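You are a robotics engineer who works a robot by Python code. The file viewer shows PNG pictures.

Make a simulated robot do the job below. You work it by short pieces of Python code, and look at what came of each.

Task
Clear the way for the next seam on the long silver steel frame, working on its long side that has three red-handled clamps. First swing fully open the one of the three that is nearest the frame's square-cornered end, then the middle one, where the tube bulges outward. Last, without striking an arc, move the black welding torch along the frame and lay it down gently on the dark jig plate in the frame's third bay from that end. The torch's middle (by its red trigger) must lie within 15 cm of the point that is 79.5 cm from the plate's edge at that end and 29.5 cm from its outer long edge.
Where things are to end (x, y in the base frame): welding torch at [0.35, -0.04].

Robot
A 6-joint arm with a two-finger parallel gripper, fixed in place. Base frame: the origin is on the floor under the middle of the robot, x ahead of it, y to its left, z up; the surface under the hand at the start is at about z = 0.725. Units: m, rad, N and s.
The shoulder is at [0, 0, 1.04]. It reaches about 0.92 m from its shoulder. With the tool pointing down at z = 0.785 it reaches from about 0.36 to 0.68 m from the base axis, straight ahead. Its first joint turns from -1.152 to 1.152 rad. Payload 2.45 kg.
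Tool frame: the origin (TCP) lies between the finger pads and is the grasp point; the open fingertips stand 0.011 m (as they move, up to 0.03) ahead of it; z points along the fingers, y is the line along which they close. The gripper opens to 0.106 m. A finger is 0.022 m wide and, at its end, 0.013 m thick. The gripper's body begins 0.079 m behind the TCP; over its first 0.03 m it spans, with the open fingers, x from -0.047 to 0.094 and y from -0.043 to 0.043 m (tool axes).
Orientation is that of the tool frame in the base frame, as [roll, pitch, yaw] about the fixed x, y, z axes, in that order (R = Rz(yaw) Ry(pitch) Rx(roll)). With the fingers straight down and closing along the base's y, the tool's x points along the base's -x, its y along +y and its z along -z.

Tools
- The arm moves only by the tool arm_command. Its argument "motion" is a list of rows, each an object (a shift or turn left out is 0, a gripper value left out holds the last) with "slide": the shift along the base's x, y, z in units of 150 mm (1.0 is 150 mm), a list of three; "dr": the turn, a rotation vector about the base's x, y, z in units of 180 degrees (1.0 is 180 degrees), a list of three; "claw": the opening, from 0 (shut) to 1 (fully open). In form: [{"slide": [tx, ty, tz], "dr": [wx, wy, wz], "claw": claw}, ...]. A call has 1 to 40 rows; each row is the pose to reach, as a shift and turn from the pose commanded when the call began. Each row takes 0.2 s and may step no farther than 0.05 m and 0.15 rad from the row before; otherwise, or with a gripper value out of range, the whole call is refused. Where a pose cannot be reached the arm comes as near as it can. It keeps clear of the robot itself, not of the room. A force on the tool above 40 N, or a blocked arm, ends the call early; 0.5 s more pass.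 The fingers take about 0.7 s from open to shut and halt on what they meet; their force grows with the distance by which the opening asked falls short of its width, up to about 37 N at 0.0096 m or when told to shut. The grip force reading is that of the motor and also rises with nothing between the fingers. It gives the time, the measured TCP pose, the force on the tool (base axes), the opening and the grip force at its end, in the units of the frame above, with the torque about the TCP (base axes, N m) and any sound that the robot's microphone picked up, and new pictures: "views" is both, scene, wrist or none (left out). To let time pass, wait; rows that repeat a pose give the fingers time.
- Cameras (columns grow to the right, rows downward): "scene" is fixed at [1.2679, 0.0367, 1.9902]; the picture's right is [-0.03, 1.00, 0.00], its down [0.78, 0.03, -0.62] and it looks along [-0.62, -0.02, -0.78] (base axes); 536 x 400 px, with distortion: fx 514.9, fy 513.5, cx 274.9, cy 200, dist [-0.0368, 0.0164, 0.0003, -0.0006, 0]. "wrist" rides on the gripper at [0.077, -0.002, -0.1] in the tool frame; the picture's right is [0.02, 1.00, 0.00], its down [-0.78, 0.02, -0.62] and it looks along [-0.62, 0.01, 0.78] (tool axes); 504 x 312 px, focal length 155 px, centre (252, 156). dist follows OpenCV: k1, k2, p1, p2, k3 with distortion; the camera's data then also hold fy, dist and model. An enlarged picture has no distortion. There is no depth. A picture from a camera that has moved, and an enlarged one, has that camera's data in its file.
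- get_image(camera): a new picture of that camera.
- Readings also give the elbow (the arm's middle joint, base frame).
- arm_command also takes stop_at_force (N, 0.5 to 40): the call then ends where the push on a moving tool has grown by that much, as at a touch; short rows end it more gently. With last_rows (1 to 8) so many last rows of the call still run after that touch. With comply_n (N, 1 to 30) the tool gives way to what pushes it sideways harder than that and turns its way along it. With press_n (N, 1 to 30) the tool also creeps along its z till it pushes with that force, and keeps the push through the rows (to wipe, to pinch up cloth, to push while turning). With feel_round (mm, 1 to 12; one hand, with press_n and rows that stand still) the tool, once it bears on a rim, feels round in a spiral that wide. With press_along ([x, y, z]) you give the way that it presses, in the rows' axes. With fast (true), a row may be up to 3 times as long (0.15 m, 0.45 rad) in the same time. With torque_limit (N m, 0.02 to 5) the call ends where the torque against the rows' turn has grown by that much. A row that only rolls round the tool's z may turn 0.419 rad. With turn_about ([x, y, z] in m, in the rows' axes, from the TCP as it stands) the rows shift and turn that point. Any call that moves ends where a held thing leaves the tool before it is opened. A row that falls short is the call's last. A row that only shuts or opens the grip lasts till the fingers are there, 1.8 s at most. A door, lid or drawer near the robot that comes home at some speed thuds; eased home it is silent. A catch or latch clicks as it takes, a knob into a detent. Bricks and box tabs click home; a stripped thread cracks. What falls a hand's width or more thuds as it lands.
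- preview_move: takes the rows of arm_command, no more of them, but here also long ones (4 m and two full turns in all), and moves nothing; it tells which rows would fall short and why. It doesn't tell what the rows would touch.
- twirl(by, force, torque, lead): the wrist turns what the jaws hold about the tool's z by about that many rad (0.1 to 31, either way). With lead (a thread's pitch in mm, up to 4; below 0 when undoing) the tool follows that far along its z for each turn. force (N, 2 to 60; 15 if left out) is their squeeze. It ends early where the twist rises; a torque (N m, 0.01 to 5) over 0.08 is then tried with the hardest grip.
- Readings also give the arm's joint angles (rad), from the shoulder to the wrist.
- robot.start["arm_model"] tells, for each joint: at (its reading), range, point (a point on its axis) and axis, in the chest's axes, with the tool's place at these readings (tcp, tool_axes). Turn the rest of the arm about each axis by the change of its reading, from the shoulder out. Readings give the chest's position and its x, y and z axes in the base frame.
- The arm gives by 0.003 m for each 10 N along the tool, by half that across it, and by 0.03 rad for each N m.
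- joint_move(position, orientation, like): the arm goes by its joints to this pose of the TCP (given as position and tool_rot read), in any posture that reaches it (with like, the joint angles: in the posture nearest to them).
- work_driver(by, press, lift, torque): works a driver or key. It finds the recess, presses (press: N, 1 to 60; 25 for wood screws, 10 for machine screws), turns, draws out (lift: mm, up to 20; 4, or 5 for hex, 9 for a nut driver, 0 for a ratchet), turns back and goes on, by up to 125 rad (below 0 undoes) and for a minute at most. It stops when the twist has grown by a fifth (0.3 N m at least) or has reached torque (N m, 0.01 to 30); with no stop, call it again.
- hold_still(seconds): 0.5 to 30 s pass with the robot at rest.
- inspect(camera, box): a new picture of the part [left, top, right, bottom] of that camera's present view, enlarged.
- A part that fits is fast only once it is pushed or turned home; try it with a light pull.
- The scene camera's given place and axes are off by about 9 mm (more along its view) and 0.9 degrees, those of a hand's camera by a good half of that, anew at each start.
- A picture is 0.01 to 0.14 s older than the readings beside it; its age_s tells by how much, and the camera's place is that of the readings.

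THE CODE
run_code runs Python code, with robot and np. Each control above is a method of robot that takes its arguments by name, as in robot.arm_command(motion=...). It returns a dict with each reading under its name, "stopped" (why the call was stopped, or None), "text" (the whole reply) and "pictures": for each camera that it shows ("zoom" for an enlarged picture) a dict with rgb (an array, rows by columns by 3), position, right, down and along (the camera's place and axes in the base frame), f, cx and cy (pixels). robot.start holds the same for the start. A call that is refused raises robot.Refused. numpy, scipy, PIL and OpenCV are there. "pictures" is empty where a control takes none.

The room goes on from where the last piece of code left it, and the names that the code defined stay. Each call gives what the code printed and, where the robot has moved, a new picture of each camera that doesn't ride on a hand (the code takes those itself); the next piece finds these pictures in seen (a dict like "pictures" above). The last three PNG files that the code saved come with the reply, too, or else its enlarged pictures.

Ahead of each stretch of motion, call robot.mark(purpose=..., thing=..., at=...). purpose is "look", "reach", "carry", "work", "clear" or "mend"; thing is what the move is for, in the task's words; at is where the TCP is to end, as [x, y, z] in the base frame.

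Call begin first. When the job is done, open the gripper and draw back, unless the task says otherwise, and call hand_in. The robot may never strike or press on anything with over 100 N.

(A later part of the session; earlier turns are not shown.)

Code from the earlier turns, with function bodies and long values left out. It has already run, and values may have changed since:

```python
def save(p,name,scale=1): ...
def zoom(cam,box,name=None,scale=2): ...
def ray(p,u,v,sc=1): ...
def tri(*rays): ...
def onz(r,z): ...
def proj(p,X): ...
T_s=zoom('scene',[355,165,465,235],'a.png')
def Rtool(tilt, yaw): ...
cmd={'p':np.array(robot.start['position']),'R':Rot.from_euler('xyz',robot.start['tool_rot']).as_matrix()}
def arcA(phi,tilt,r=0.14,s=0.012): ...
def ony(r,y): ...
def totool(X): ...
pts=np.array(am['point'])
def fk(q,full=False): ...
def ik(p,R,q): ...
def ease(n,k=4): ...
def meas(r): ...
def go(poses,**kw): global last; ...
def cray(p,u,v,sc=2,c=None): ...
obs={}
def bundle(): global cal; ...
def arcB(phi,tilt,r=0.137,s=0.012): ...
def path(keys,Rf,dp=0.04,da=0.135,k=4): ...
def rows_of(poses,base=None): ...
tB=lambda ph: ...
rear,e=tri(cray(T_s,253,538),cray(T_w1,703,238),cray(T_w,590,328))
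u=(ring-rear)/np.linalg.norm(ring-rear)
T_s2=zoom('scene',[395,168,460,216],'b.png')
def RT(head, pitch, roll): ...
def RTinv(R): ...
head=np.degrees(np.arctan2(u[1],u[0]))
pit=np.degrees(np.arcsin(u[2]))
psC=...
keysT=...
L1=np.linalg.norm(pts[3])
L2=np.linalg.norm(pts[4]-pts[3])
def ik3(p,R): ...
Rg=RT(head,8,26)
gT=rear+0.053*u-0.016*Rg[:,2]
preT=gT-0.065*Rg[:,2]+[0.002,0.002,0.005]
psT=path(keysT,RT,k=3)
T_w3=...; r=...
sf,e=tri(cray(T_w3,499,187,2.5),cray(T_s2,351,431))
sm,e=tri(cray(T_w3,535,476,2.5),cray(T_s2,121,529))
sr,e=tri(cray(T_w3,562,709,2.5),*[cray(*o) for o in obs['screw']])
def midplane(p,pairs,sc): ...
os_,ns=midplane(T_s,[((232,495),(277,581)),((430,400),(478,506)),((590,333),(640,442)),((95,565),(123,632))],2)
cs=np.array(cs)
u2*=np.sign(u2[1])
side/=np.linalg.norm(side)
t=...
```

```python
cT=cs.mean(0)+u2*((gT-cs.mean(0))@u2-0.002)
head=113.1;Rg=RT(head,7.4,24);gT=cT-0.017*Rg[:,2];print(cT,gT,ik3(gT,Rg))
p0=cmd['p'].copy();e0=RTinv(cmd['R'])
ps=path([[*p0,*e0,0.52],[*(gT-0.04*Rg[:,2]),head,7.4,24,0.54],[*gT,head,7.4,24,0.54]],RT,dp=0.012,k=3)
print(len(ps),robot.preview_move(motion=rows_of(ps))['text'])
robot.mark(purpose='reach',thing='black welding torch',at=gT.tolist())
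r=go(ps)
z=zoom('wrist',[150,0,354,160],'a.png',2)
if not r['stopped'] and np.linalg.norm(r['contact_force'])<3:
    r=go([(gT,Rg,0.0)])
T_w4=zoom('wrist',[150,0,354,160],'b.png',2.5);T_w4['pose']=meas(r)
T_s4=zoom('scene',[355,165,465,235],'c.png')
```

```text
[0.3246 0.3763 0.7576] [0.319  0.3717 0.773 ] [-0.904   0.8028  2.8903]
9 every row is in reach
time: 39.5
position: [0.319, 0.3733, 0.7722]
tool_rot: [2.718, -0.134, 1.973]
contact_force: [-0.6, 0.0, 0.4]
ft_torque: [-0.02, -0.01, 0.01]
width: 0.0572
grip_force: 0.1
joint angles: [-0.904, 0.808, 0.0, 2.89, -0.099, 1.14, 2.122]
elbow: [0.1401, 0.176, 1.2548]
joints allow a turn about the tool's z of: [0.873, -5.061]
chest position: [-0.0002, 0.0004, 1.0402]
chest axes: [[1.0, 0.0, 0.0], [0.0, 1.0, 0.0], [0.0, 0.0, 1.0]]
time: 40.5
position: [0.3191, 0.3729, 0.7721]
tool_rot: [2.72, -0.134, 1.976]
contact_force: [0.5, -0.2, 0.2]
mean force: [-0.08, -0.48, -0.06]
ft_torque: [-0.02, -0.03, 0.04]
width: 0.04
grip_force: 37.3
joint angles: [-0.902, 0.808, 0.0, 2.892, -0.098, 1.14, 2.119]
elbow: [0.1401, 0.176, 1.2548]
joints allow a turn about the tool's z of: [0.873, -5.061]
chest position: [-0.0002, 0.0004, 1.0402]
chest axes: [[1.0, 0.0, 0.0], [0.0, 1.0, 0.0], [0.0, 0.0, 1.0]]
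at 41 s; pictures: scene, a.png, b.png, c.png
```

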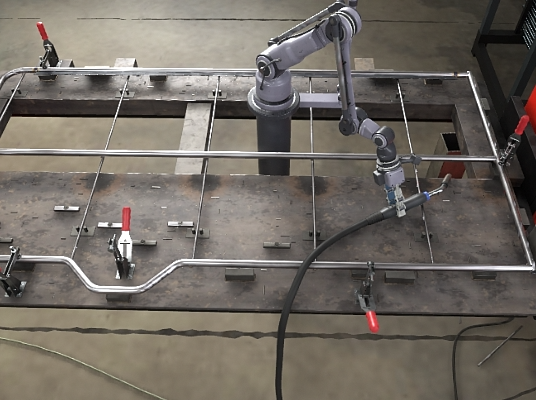

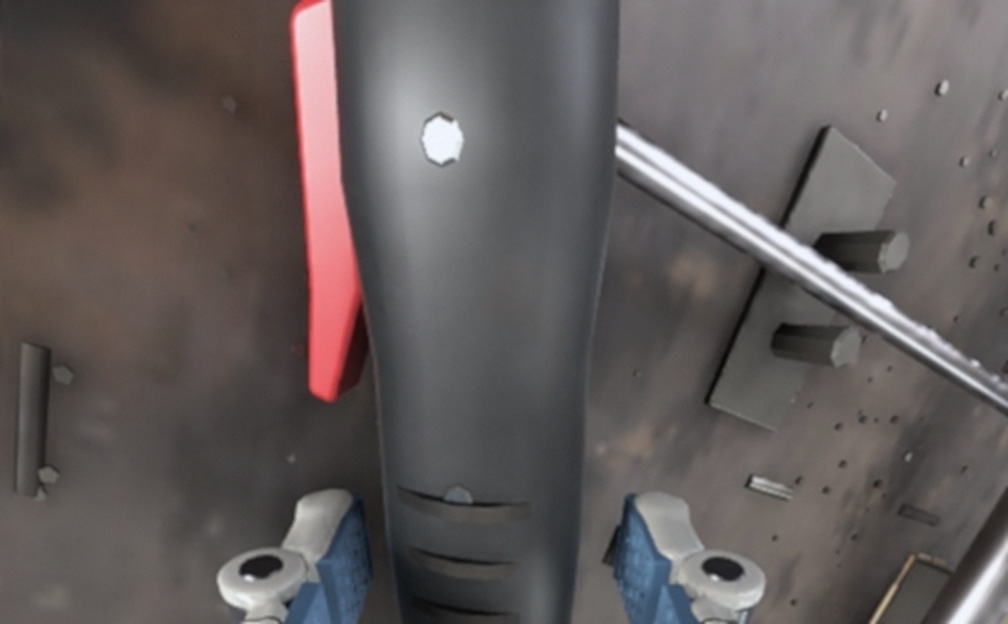

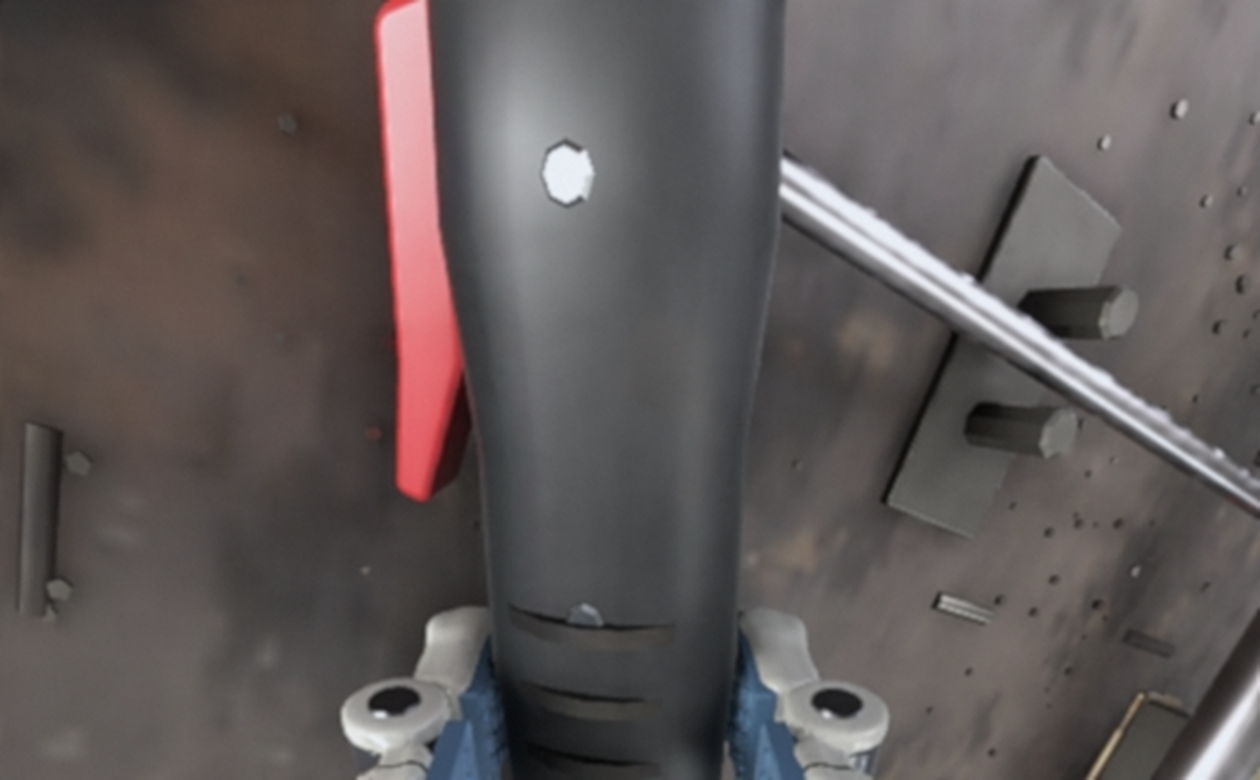

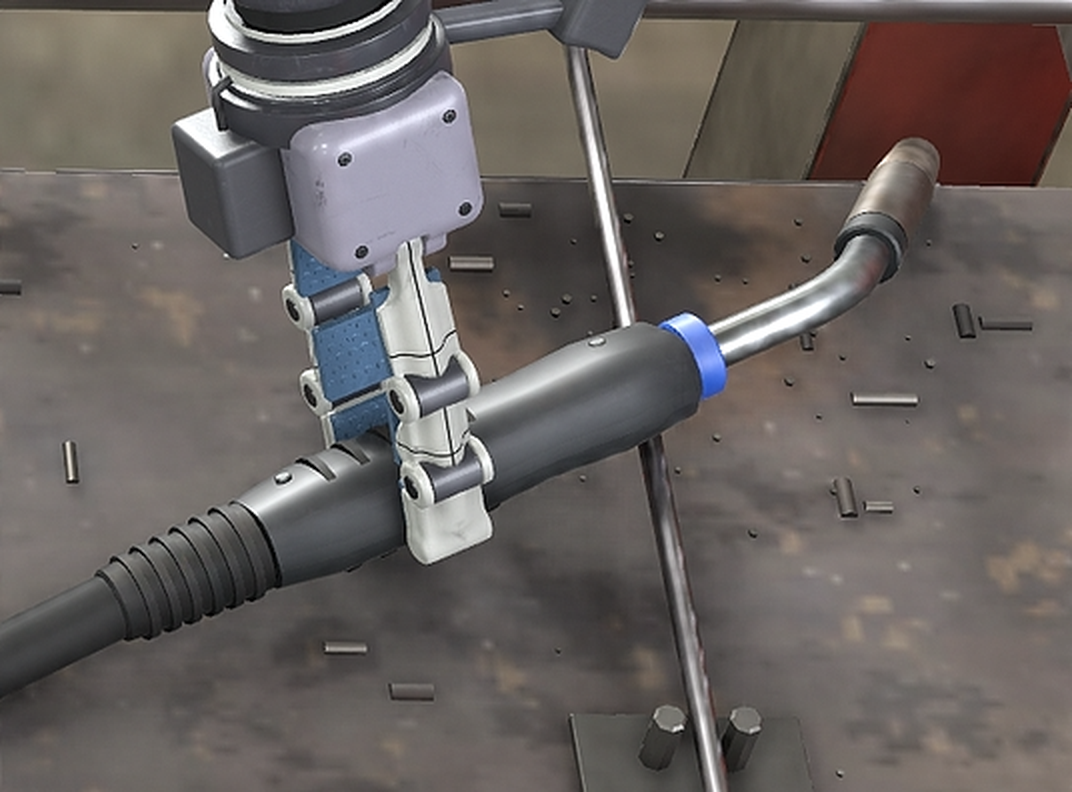

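```python
pg,Rgm=meas(last)
tp={}
for nm,uv in dict(tip=(922,152),nozbase=(870,247),bend=(830,295),ring=(697,352),bootend=(110,598)).items():
    o,d=cray(T_s,*uv);X=o+d*((cs.mean(0)-o)@side)/(d@side);tp[nm]=Rgm.T@(X-pg);print(nm,X,tp[nm])
tp['trigger']=np.array([0.06,-0.025,0.021]);tp['grip']=np.array([0,0,0.017])
ps=path([[*gT,head,7.4,24,0],[*(gT+[0.002,0,0.04]),head,7.4,22,0],[*(gT+[0.008,-0.03,0.09]),head+1,6,16,0]],RT,dp=0.016,k=3)
print(len(ps),robot.preview_move(motion=rows_of(ps))['text'])
robot.mark(purpose='carry',thing='black welding torch',at=[0.372,-0.05,0.76])
r=go(ps)
zoom('wrist',[150,0,354,160],'b.png',2.5);zoom('scene',[230,150,480,400],'c.png');
```

```text
tip [0.171  0.5713 0.739 ] [ 0.2341 -0.0794  0.0356]
nozbase [0.2354 0.5357 0.7662] [ 0.1802 -0.024   0.0224]
bend [0.264  0.5155 0.7764] [ 0.152  -0.0015  0.017 ]
ring [0.2834 0.4721 0.7709] [ 0.1041 -0.0005  0.0165]
bootend [0.3634 0.2854 0.7448] [-0.1007  0.      0.0153]
9 every row is in reach
time: 42.8
position: [0.3271, 0.3417, 0.8637]
tool_rot: [2.855, -0.112, 1.998]
contact_force: [1.0, -0.1, -7.4]
ft_torque: [0.01, 0.06, 0.21]
width: 0.04
grip_force: 36.9
joint angles: [-0.808, 0.48, 0.0, 2.545, -0.007, 1.264, 1.969]
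elbow: [0.101, 0.1031, 1.3174]
joints allow a turn about the tool's z of: [1.047, -4.887]
chest position: [-0.0001, 0.0004, 1.0402]
chest axes: [[1.0, 0.0, -0.0001], [0.0, 1.0, 0.0], [0.0001, 0.0, 1.0]]
at 43 s; pictures: scene, b.png, c.png
```

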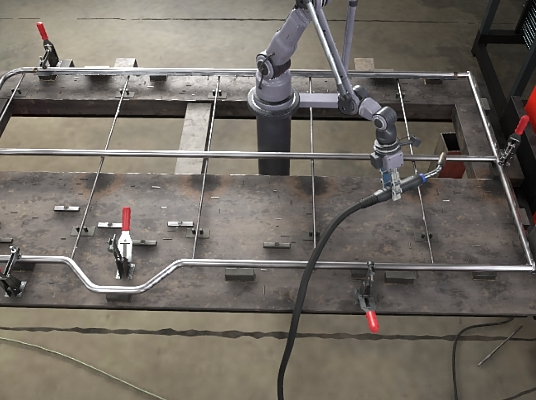

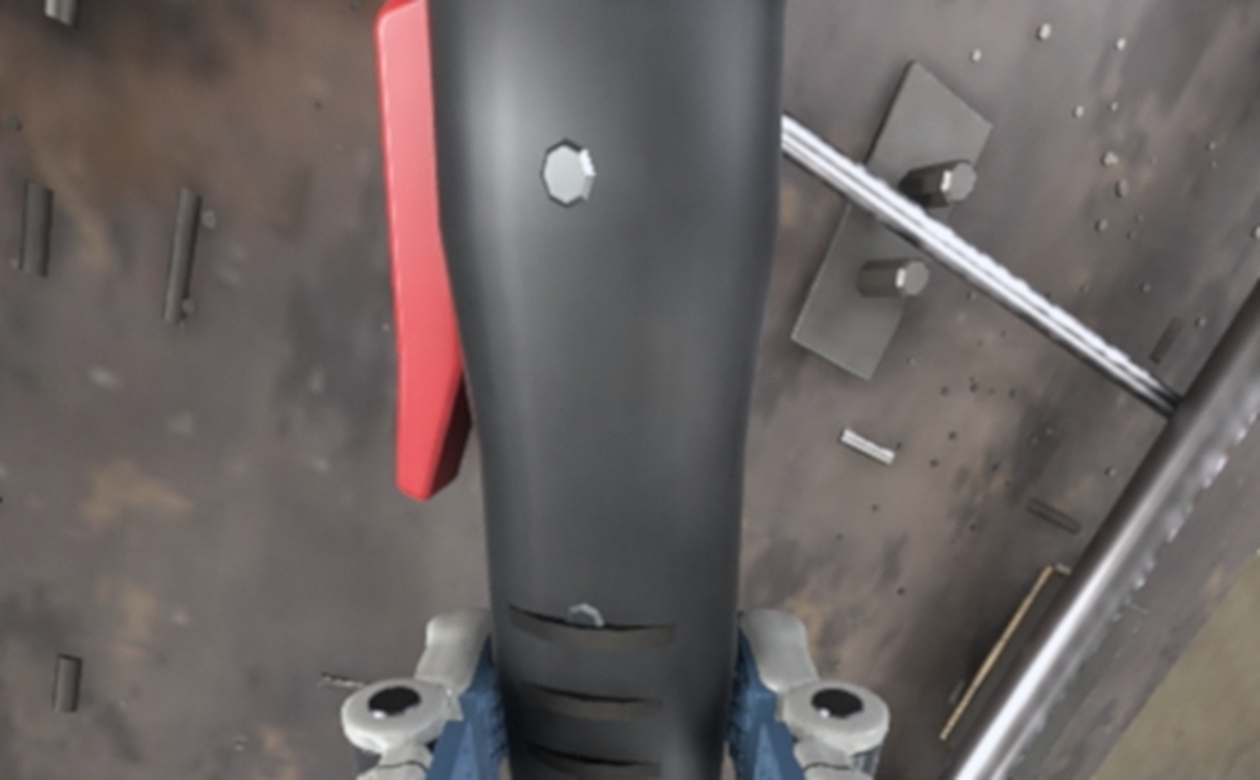

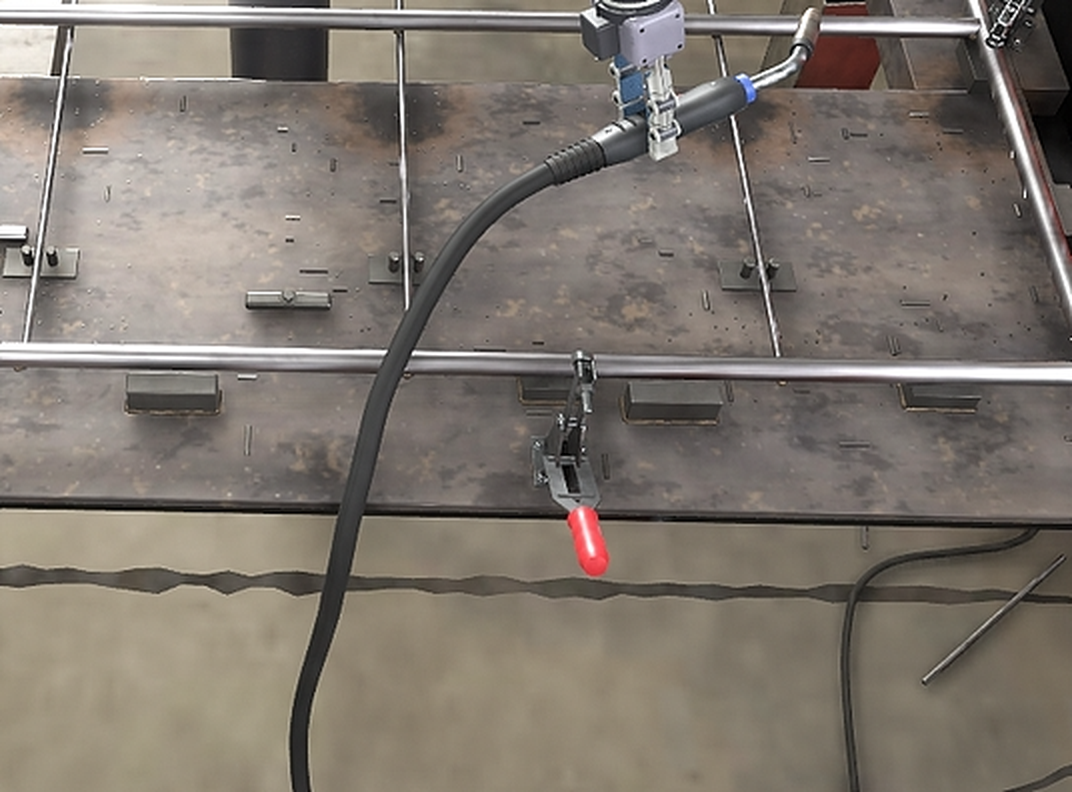

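```python
Rp=RT(125,-0.5,-6.5);cP=np.array([0.374,-0.056,0.7265+0.0175]);gP=cP-0.017*Rp[:,2]
for k,v in tp.items(): print(k,gP+Rp@v)
print(ik3(gP,Rp))
p0=cmd['p'].copy();e0=RTinv(cmd['R'])
ps=path([[*p0,*e0,0],[0.36,0.15,0.885,119,2,4,0],[0.376,-0.03,0.865,124,0,-5,0],[*(gP+[0,0,0.04]),125,-0.5,-6.5,0]],RT,dp=0.025,k=4)
print(len(ps),robot.preview_move(motion=rows_of(ps+[(gP-[0,0,0.006],Rp,0)]))['text'])
for p,R,_ in ps[-9:]: print(p,p+R@tp['tip'],p+R@tp['bend'])
robot.mark(purpose='carry',thing='black welding torch',at=gP.tolist())
r=go(ps,views='wrist');save(r['pictures']['wrist'],'a.png',2)
zoom('scene',[150,140,400,340],'c.png',2.4);
```

```text
tip [0.1734 0.0892 0.7325]
nozbase [0.2506 0.0776 0.7398]
bend [0.2856 0.0676 0.7428]
ring [0.3139 0.029  0.7436]
bootend [ 0.4319 -0.1383  0.7466]
trigger [ 0.3189 -0.0214  0.7423]
grip [ 0.374 -0.056  0.744]
[0.0971 0.7765 2.8653]
21 every row is in reach
[0.3696 0.06   0.8811] [0.1792 0.2187 0.8503] [0.2888 0.1891 0.8667]
[0.3718 0.0352 0.8786] [0.1792 0.1913 0.8485] [0.2893 0.1632 0.8636]
[0.3739 0.0106 0.8753] [0.1789 0.1638 0.8458] [0.2896 0.1373 0.8597]
[ 0.3755 -0.0138  0.8704] [0.1781 0.1365 0.8415] [0.2893 0.1115 0.8541]
[ 0.376  -0.0358  0.8598] [0.1762 0.1114 0.8314] [0.288  0.0881 0.8428]
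[ 0.3759 -0.0463  0.8373] [0.1749 0.0993 0.8089] [0.2869 0.0769 0.8198]
[ 0.3758 -0.0512  0.8192] [0.1742 0.0935 0.7909] [0.2863 0.0716 0.8015]
[ 0.3756 -0.0537  0.807 ] [0.1737 0.0905 0.7786] [0.2858 0.0688 0.7891]
[ 0.3755 -0.0548  0.8009] [0.1734 0.0892 0.7725] [0.2856 0.0676 0.7828]
time: 47.6
position: [0.3765, -0.0551, 0.8002]
tool_rot: [-3.035, 0.008, 2.189]
contact_force: [1.5, 0.0, -5.4]
ft_torque: [-0.25, -0.24, 0.46]
width: 0.04
grip_force: 36.9
joint angles: [0.099, 0.639, 0.0, 2.745, -0.077, 1.644, 0.848]
elbow: [0.186, -0.0208, 1.2898]
joints allow a turn about the tool's z of: [2.094, -3.84]
chest position: [-0.0001, 0.0004, 1.0402]
chest axes: [[1.0, 0.0, -0.0001], [0.0, 1.0, 0.0], [0.0001, 0.0, 1.0]]
at 48 s; pictures: scene, a.png, c.png
```

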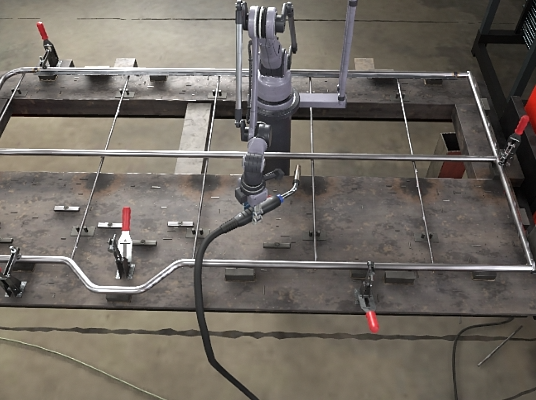

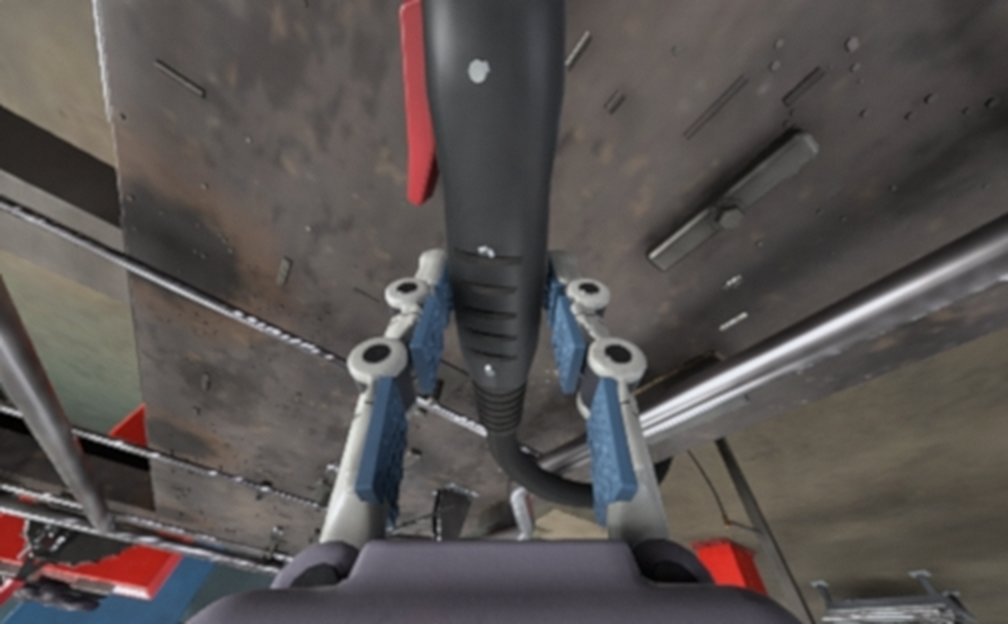

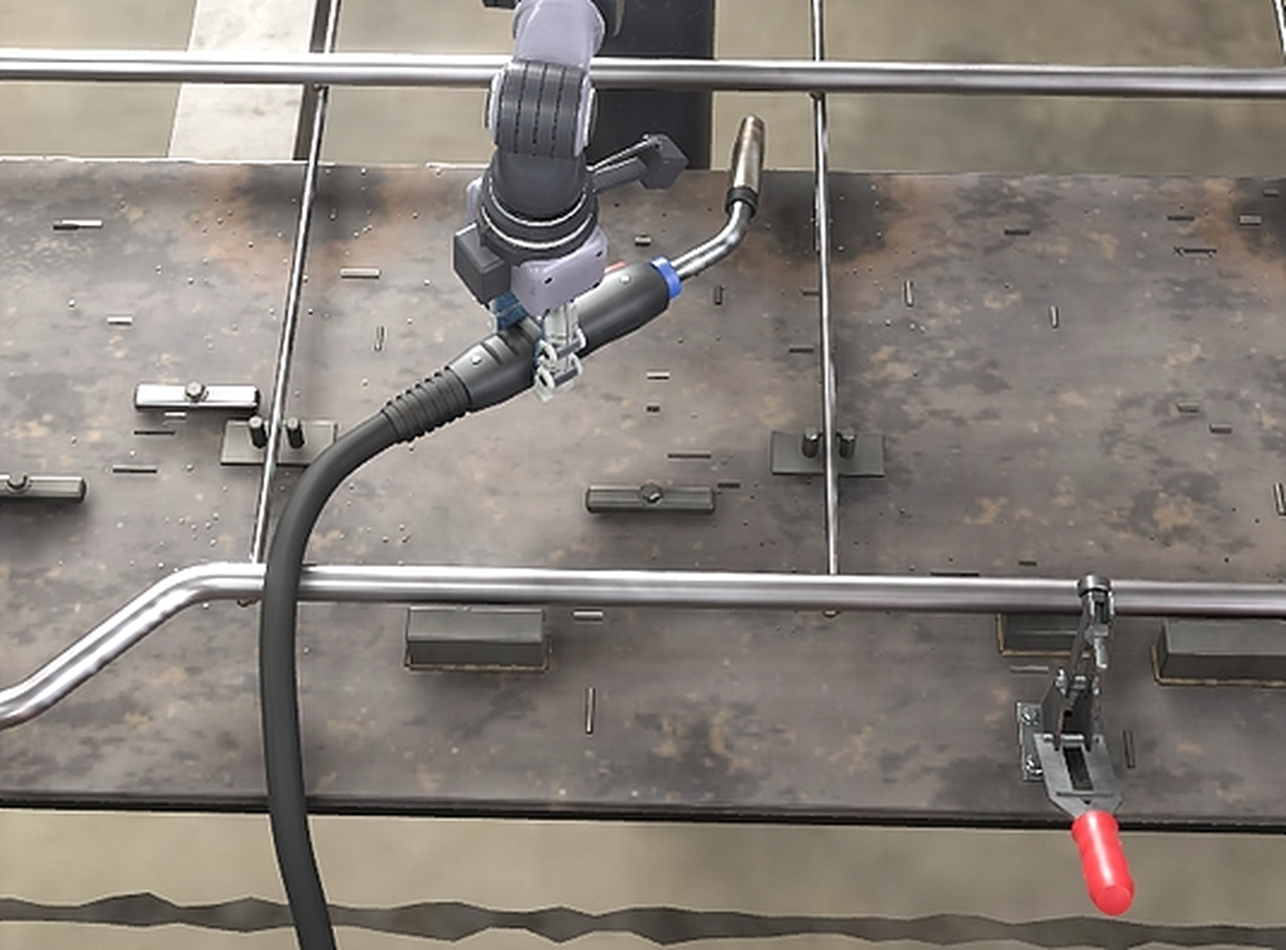

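```python
def tpose(c,h,p_,r_):
    R=RT(h,p_,r_);return np.array(c)-0.017*R[:,2],R
def report(r):
    p,R=meas(r);h=np.radians(RTinv(R)[0]);f=np.array([np.cos(h),np.sin(h),0]);l=np.array([-np.sin(h),np.cos(h),0]);T=np.array(r['ft_torque'])
    print('angles',RTinv(R),'roll T',round(T@f,3),'nose-down T',round(T@l,3),'yaw T',T[2])
    for k,v in tp.items(): print(' ',k,p+R@v)
g1,R1=tpose([0.378,-0.028,0.762],135,-4,-9.5)
p0=cmd['p'].copy();e0=RTinv(cmd['R'])
ps=path([[*p0,*e0,0],[*g1,135,-4,-9.5,0]],RT,dp=0.007,da=0.04,k=3)
print(len(ps),robot.preview_move(motion=rows_of(ps+[(g1-[0,0,0.016],R1,0)]))['text'])
robot.mark(purpose='carry',thing='black welding torch',at=(g1-[0,0,0.007]).tolist())
r=go(ps,views='wrist');save(r['pictures']['wrist'],'a.png',2);report(r)
zoom('scene',[150,140,400,340],'c.png',2.4);
```

```text
8 every row is in reach
time: 50.0
position: [0.3816, -0.024, 0.7786]
tool_rot: [-2.974, 0.059, 2.347]
contact_force: [-0.4, -1.4, -1.4]
ft_torque: [-0.19, -0.07, -0.26]
width: 0.04
grip_force: 36.3
joint angles: [-0.028, 0.721, 0.0, 2.815, -0.159, 1.653, 0.822]
elbow: [0.2089, 0.0058, 1.2721]
joints allow a turn about the tool's z of: [2.094, -3.665]
chest position: [-0.0002, 0.0004, 1.0402]
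chest axes: [[1.0, 0.0, 0.0], [0.0, 1.0, 0.0], [0.0, 0.0, 1.0]]
angles [134.4732  -3.3805  -9.6024] roll T 0.083 nose-down T 0.185 yaw T -0.26
  tip [0.1586 0.0828 0.743 ]
  nozbase [0.2368 0.0844 0.7499]
  bend [0.2729 0.0805 0.7532]
  ring [0.3071 0.0472 0.7563]
  bootend [ 0.4508 -0.0981  0.7695]
  trigger [ 0.3202 -0.0017  0.7586]
  grip [ 0.3803 -0.0267  0.7619]
at 50 s; pictures: scene, a.png, c.png
```

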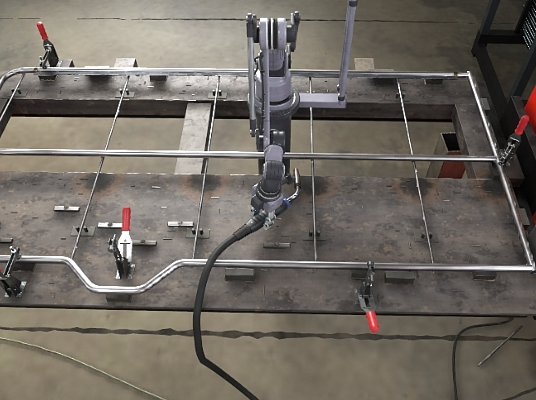

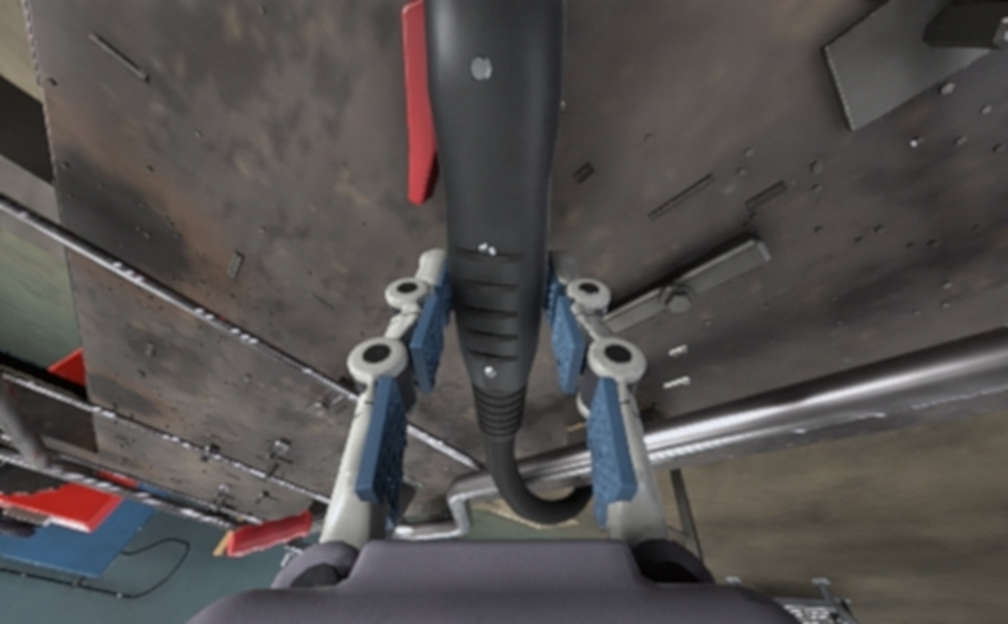

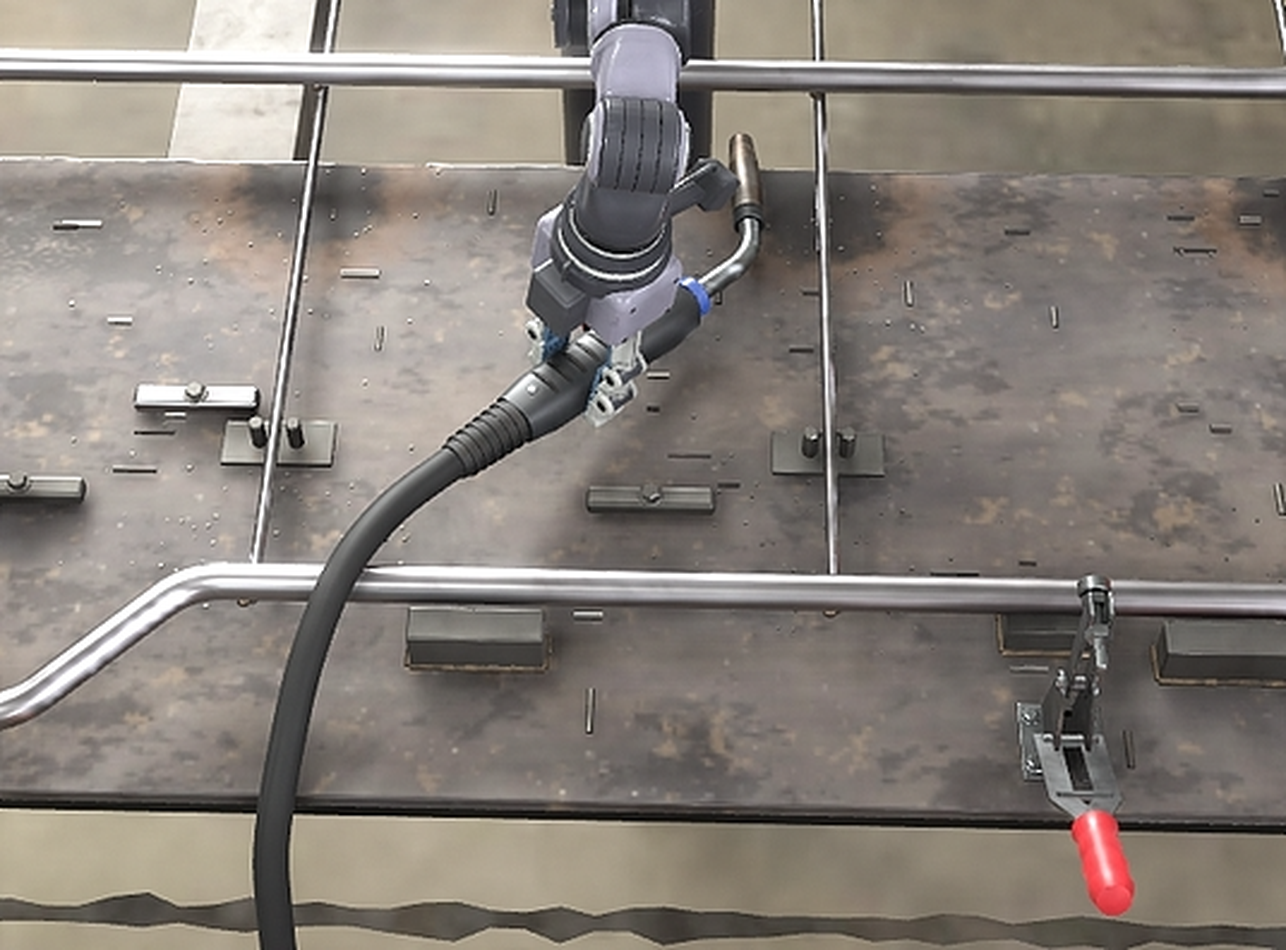

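```python
g2,R2=tpose([0.377,-0.032,0.757],132.5,-4.3,-9.5)
p0=cmd['p'].copy();e0=RTinv(cmd['R'])
ps=[(p0+(g2-p0)*t,RT(*(e0+(np.array([132.5,-4.3,-9.5])-e0)*t)),0) for t in (0.25,0.5,0.75,1)]+[(g2-[0,0,0.001*i],R2,0) for i in range(1,10)]
robot.mark(purpose='carry',thing='black welding torch',at=(g2-[0,0,0.002]).tolist())
r=go(ps,stop_at_force=3.5,views='wrist');save(r['pictures']['wrist'],'a.png',2);report(r)
zoom('scene',[215,155,335,255],'c.png',2.4);
```

```text
time: 51.3
position: [0.3797, -0.0275, 0.7787]
tool_rot: [-2.972, 0.061, 2.333]
contact_force: [1.0, -0.8, -0.6]
ft_torque: [-0.15, 0.13, 0.24]
width: 0.04
grip_force: 36.2
joint angles: [-0.023, 0.724, 0.0, 2.817, -0.159, 1.655, 0.831]
elbow: [0.2069, 0.0078, 1.2737]
joints allow a turn about the tool's z of: [2.094, -3.84]
chest position: [-0.0002, 0.0004, 1.0402]
chest axes: [[1.0, 0.0, 0.0], [0.0, 1.0, 0.0], [0.0, 0.0, 1.0]]
stopped in row 4: the force on the tool changed by as much as was asked; the commanded pose now lies on the row's line, as far along as the tool got
angles [133.6711  -3.495   -9.7169] roll T 0.198 nose-down T 0.019 yaw T 0.24
  tip [0.1583 0.0823 0.7428]
  nozbase [0.2364 0.0829 0.7497]
  bend [0.2725 0.0785 0.753 ]
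  ring [0.3062 0.0447 0.7562]
  bootend [ 0.4479 -0.1026  0.7698]
  trigger [ 0.3187 -0.0044  0.7586]
  grip [ 0.3783 -0.0302  0.762 ]
at 51 s; pictures: scene, a.png, c.png
```

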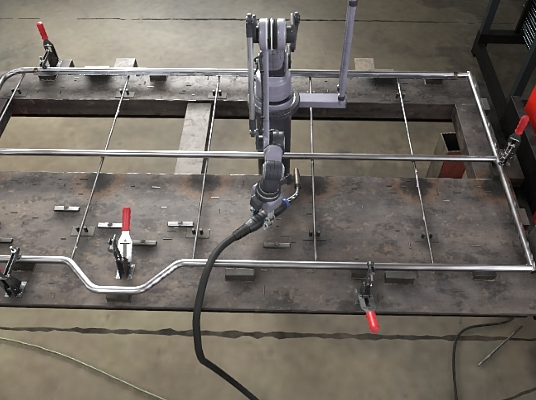

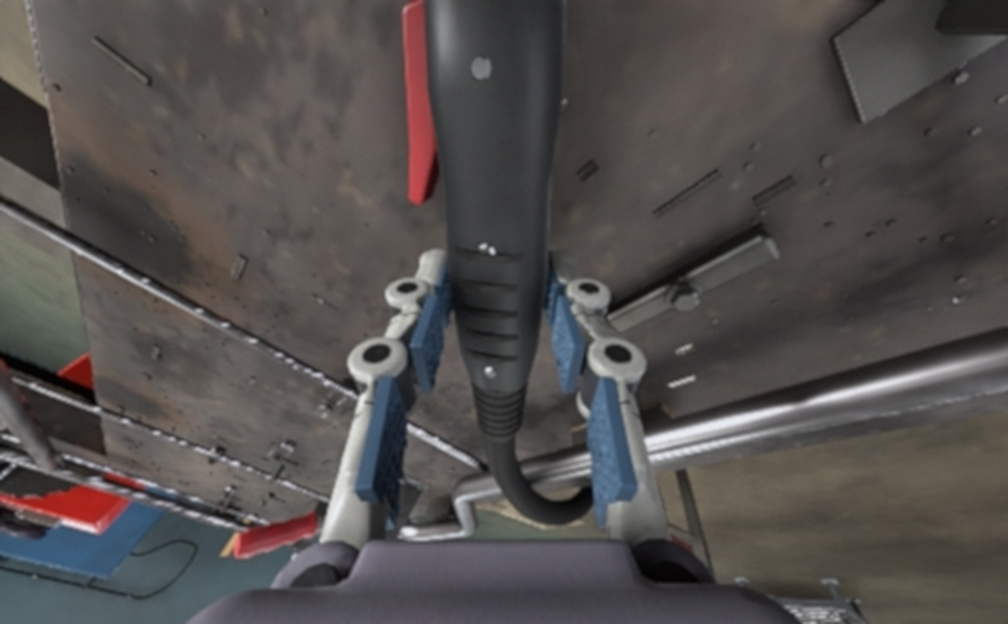

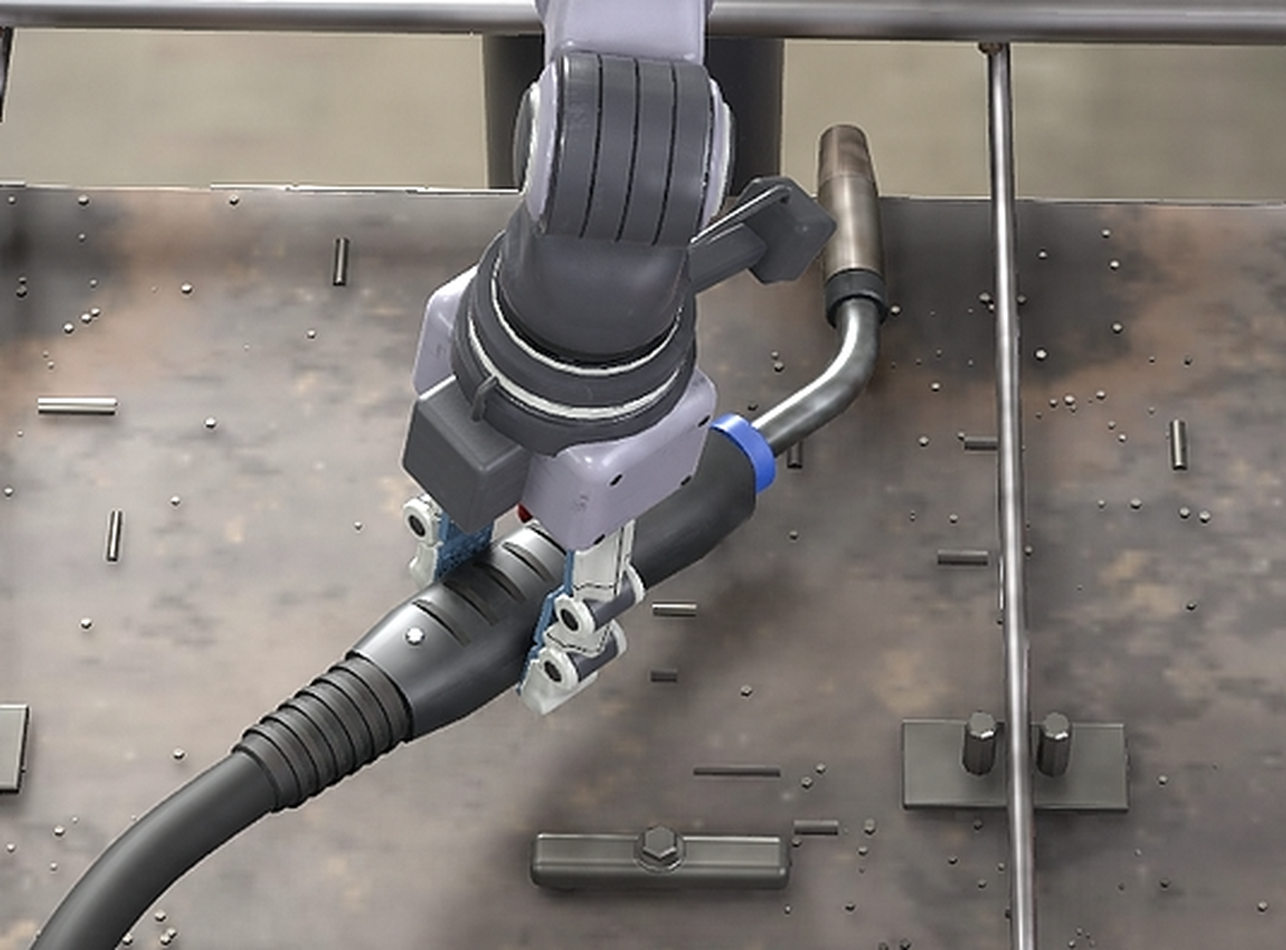

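```python
e1=np.array([134,-3.4,-16.3]);g3,R3=tpose([0.3785,-0.0295,0.7525],*e1)
print(g3+R3@tp['tip'],ik3(g3,R3))
p0=cmd['p'].copy();e0=RTinv(cmd['R'])
ps=[(p0+(g3-p0)*t,RT(*(e0+(e1-e0)*t)),0) for t in ease(6,2)]
robot.mark(purpose='carry',thing='black welding torch',at=g3.tolist())
r=go(ps,views='wrist');save(r['pictures']['wrist'],'a.png',2);report(r)
zoom('scene',[215,155,335,255],'c.png',2.4);
```

```text
[0.1574 0.0822 0.743 ] [-0.0665  0.8005  2.8055]
time: 53.0
position: [0.3831, -0.024, 0.7697]
tool_rot: [-2.854, 0.061, 2.329]
contact_force: [3.5, -2.7, 5.4]
ft_torque: [-0.18, 0.26, 0.05]
width: 0.04
grip_force: 36.6
joint angles: [-0.07, 0.799, 0.0, 2.796, -0.23, 1.752, 0.871]
elbow: [0.2236, 0.018, 1.2602]
joints allow a turn about the tool's z of: [2.094, -3.84]
chest position: [-0.0002, 0.0004, 1.0402]
chest axes: [[1.0, 0.0, 0.0], [0.0, 1.0, 0.0], [0.0, 0.0, 1.0]]
angles [133.4419  -3.495  -16.4778] roll T 0.313 nose-down T -0.048 yaw T 0.05
  tip [0.1603 0.0858 0.7438]
  nozbase [0.2387 0.0858 0.7441]
  bend [0.2749 0.0811 0.7446]
  ring [0.3085 0.0472 0.7477]
  bootend [ 0.4497 -0.1006  0.7612]
  trigger [ 0.3207 -0.0017  0.753 ]
  grip [ 0.3803 -0.028   0.7534]
at 53 s; pictures: scene, a.png, c.png
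```

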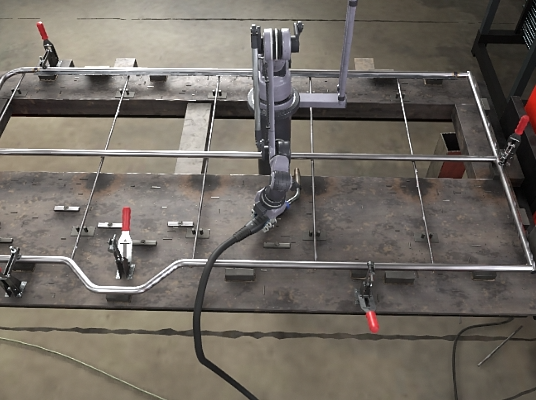

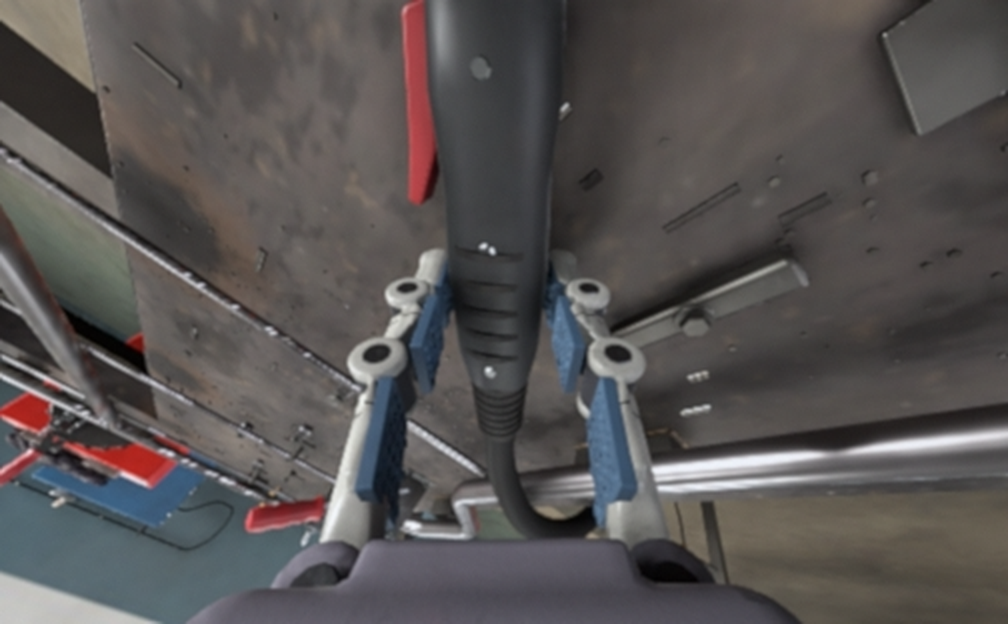

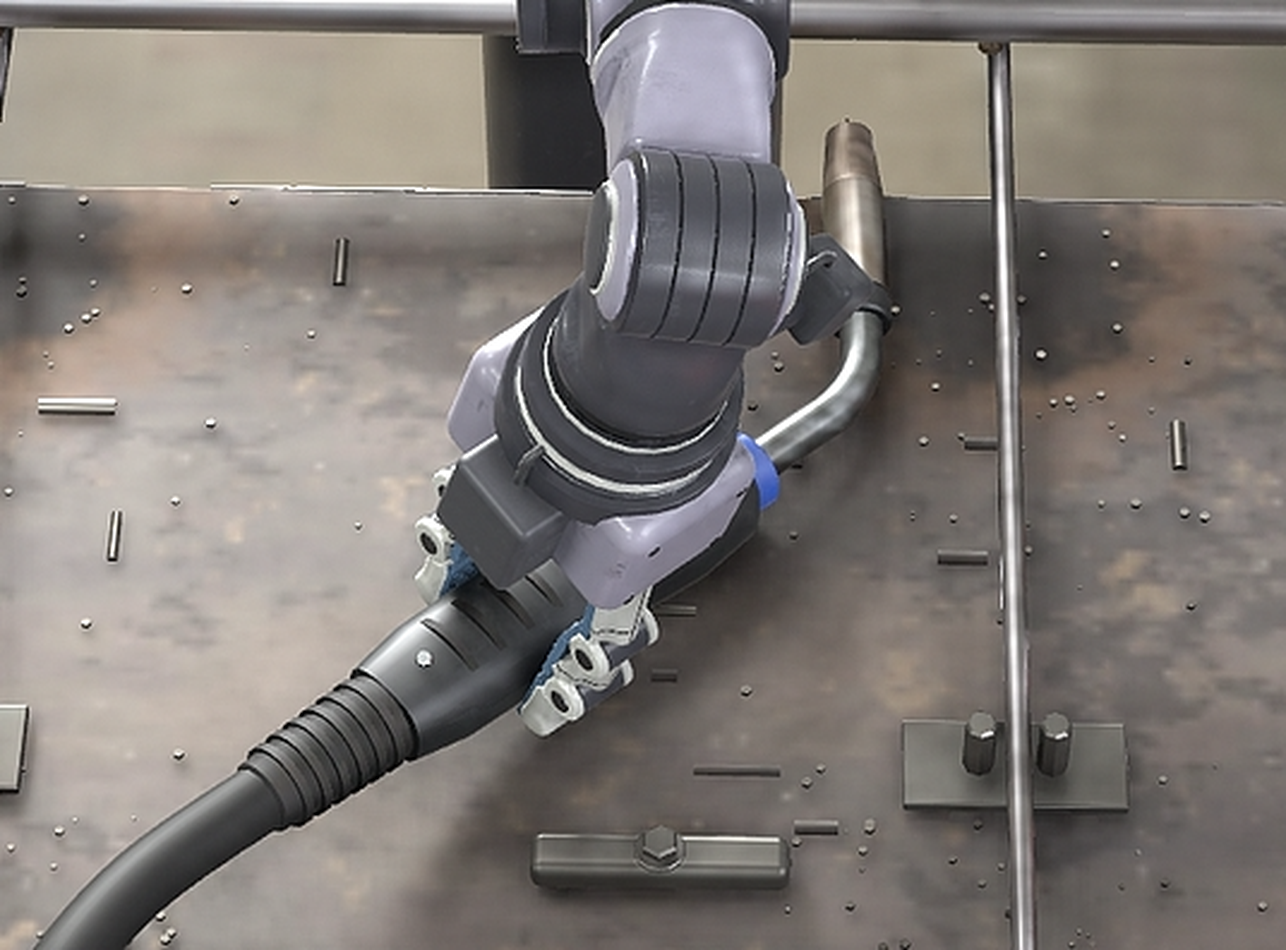

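```python
p0=cmd['p'].copy();R=cmd['R']
endp=np.array([0.42,-0.01,0.96])
robot.mark(purpose='clear',thing='black welding torch',at=endp.tolist())
r=go([(p0+[0.0006,0.0003,0.0006],R,0.36),(p0+[0.0012,0.0006,0.0012],R,0.43),(p0+[0.0016,0.001,0.002],R,0.52),(p0+[0.002,0.0014,0.003],R,0.62)],views='wrist');save(r['pictures']['wrist'],'a.png',2)
zoom('scene',[215,155,335,255],'c.png',2.4);
```

```text
time: 55.5
position: [0.3835, -0.022, 0.7706]
tool_rot: [-2.867, 0.071, 2.322]
contact_force: [0.0, -0.5, 0.3]
ft_torque: [0.0, 0.02, -0.08]
width: 0.0656
grip_force: 0.0
joint angles: [-0.072, 0.794, 0.0, 2.805, -0.229, 1.738, 0.881]
elbow: [0.2236, 0.0145, 1.2583]
joints allow a turn about the tool's z of: [2.094, -3.84]
chest position: [-0.0002, 0.0004, 1.0402]
chest axes: [[1.0, 0.0, 0.0], [0.0, 1.0, 0.0], [0.0, 0.0, 1.0]]
at 56 s; pictures: scene, a.png, c.png
```

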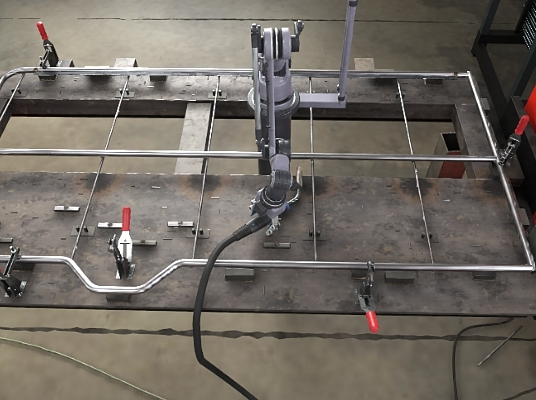

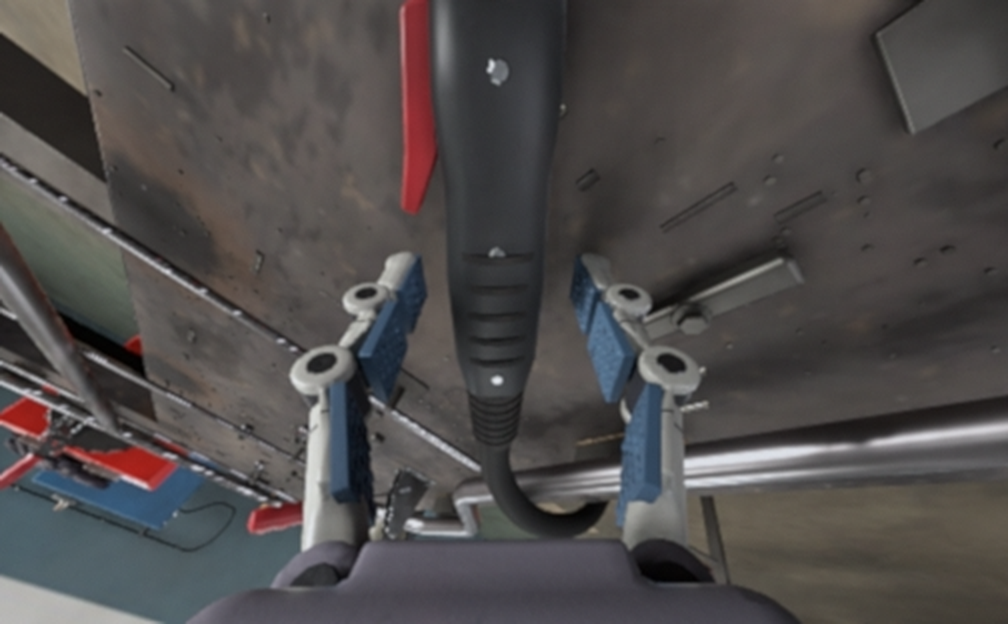

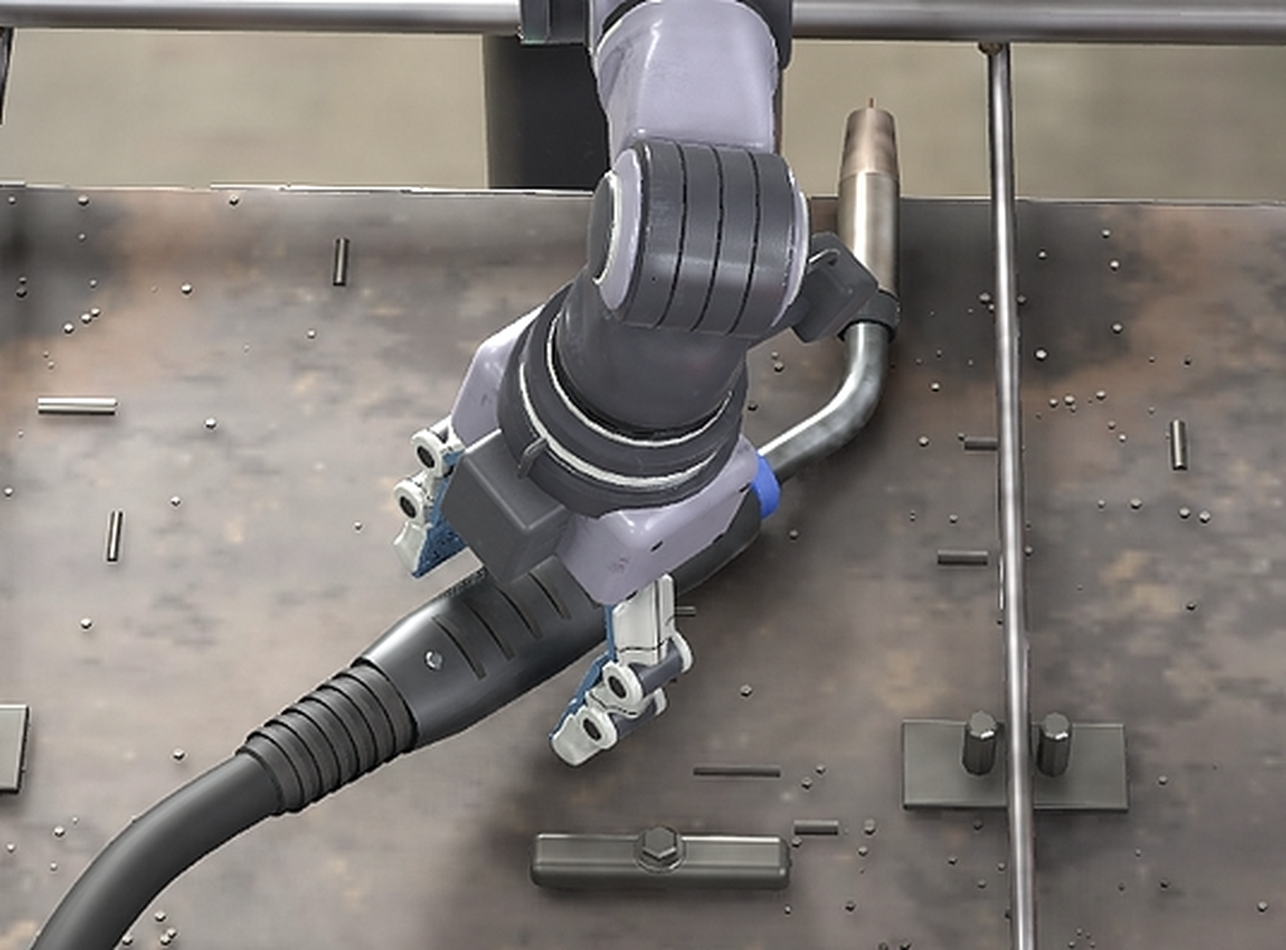

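```python
p0=cmd['p'].copy();e0=RTinv(cmd['R'])
ps=path([[*p0,*e0,0.62],[*(p0-0.05*cmd['R'][:,2]),*e0,0.7],[*endp,134,0,0,1.0]],RT,dp=0.03,k=3)
print(len(ps),robot.preview_move(motion=rows_of(ps))['text'])
robot.mark(purpose='clear',thing='black welding torch',at=endp.tolist())
r=go(ps,views='wrist');W5=r['pictures']['wrist'];W5['pose']=meas(r);save(W5,'a.png',2.5)
F_s=zoom('scene',[215,155,335,255],'b.png',2.4)
zoom('scene',[0,100,420,400],'c.png',2.4);
```

```text
9 every row is in reach
time: 57.8
position: [0.419, -0.0076, 0.9581]
tool_rot: [3.131, 0.004, 2.325]
contact_force: [0.3, -0.2, -0.4]
ft_torque: [-0.01, -0.01, 0.01]
width: 0.1061
grip_force: 0.0
joint angles: [0.023, 0.246, 0.0, 2.154, 0.003, 1.56, 0.794]
elbow: [0.0756, -0.0037, 1.3428]
joints allow a turn about the tool's z of: [2.094, -3.665]
chest position: [-0.0002, 0.0004, 1.0402]
chest axes: [[1.0, 0.0, 0.0], [0.0, 1.0, 0.0], [0.0, 0.0, 1.0]]
at 58 s; pictures: scene, a.png, b.png, c.png
```

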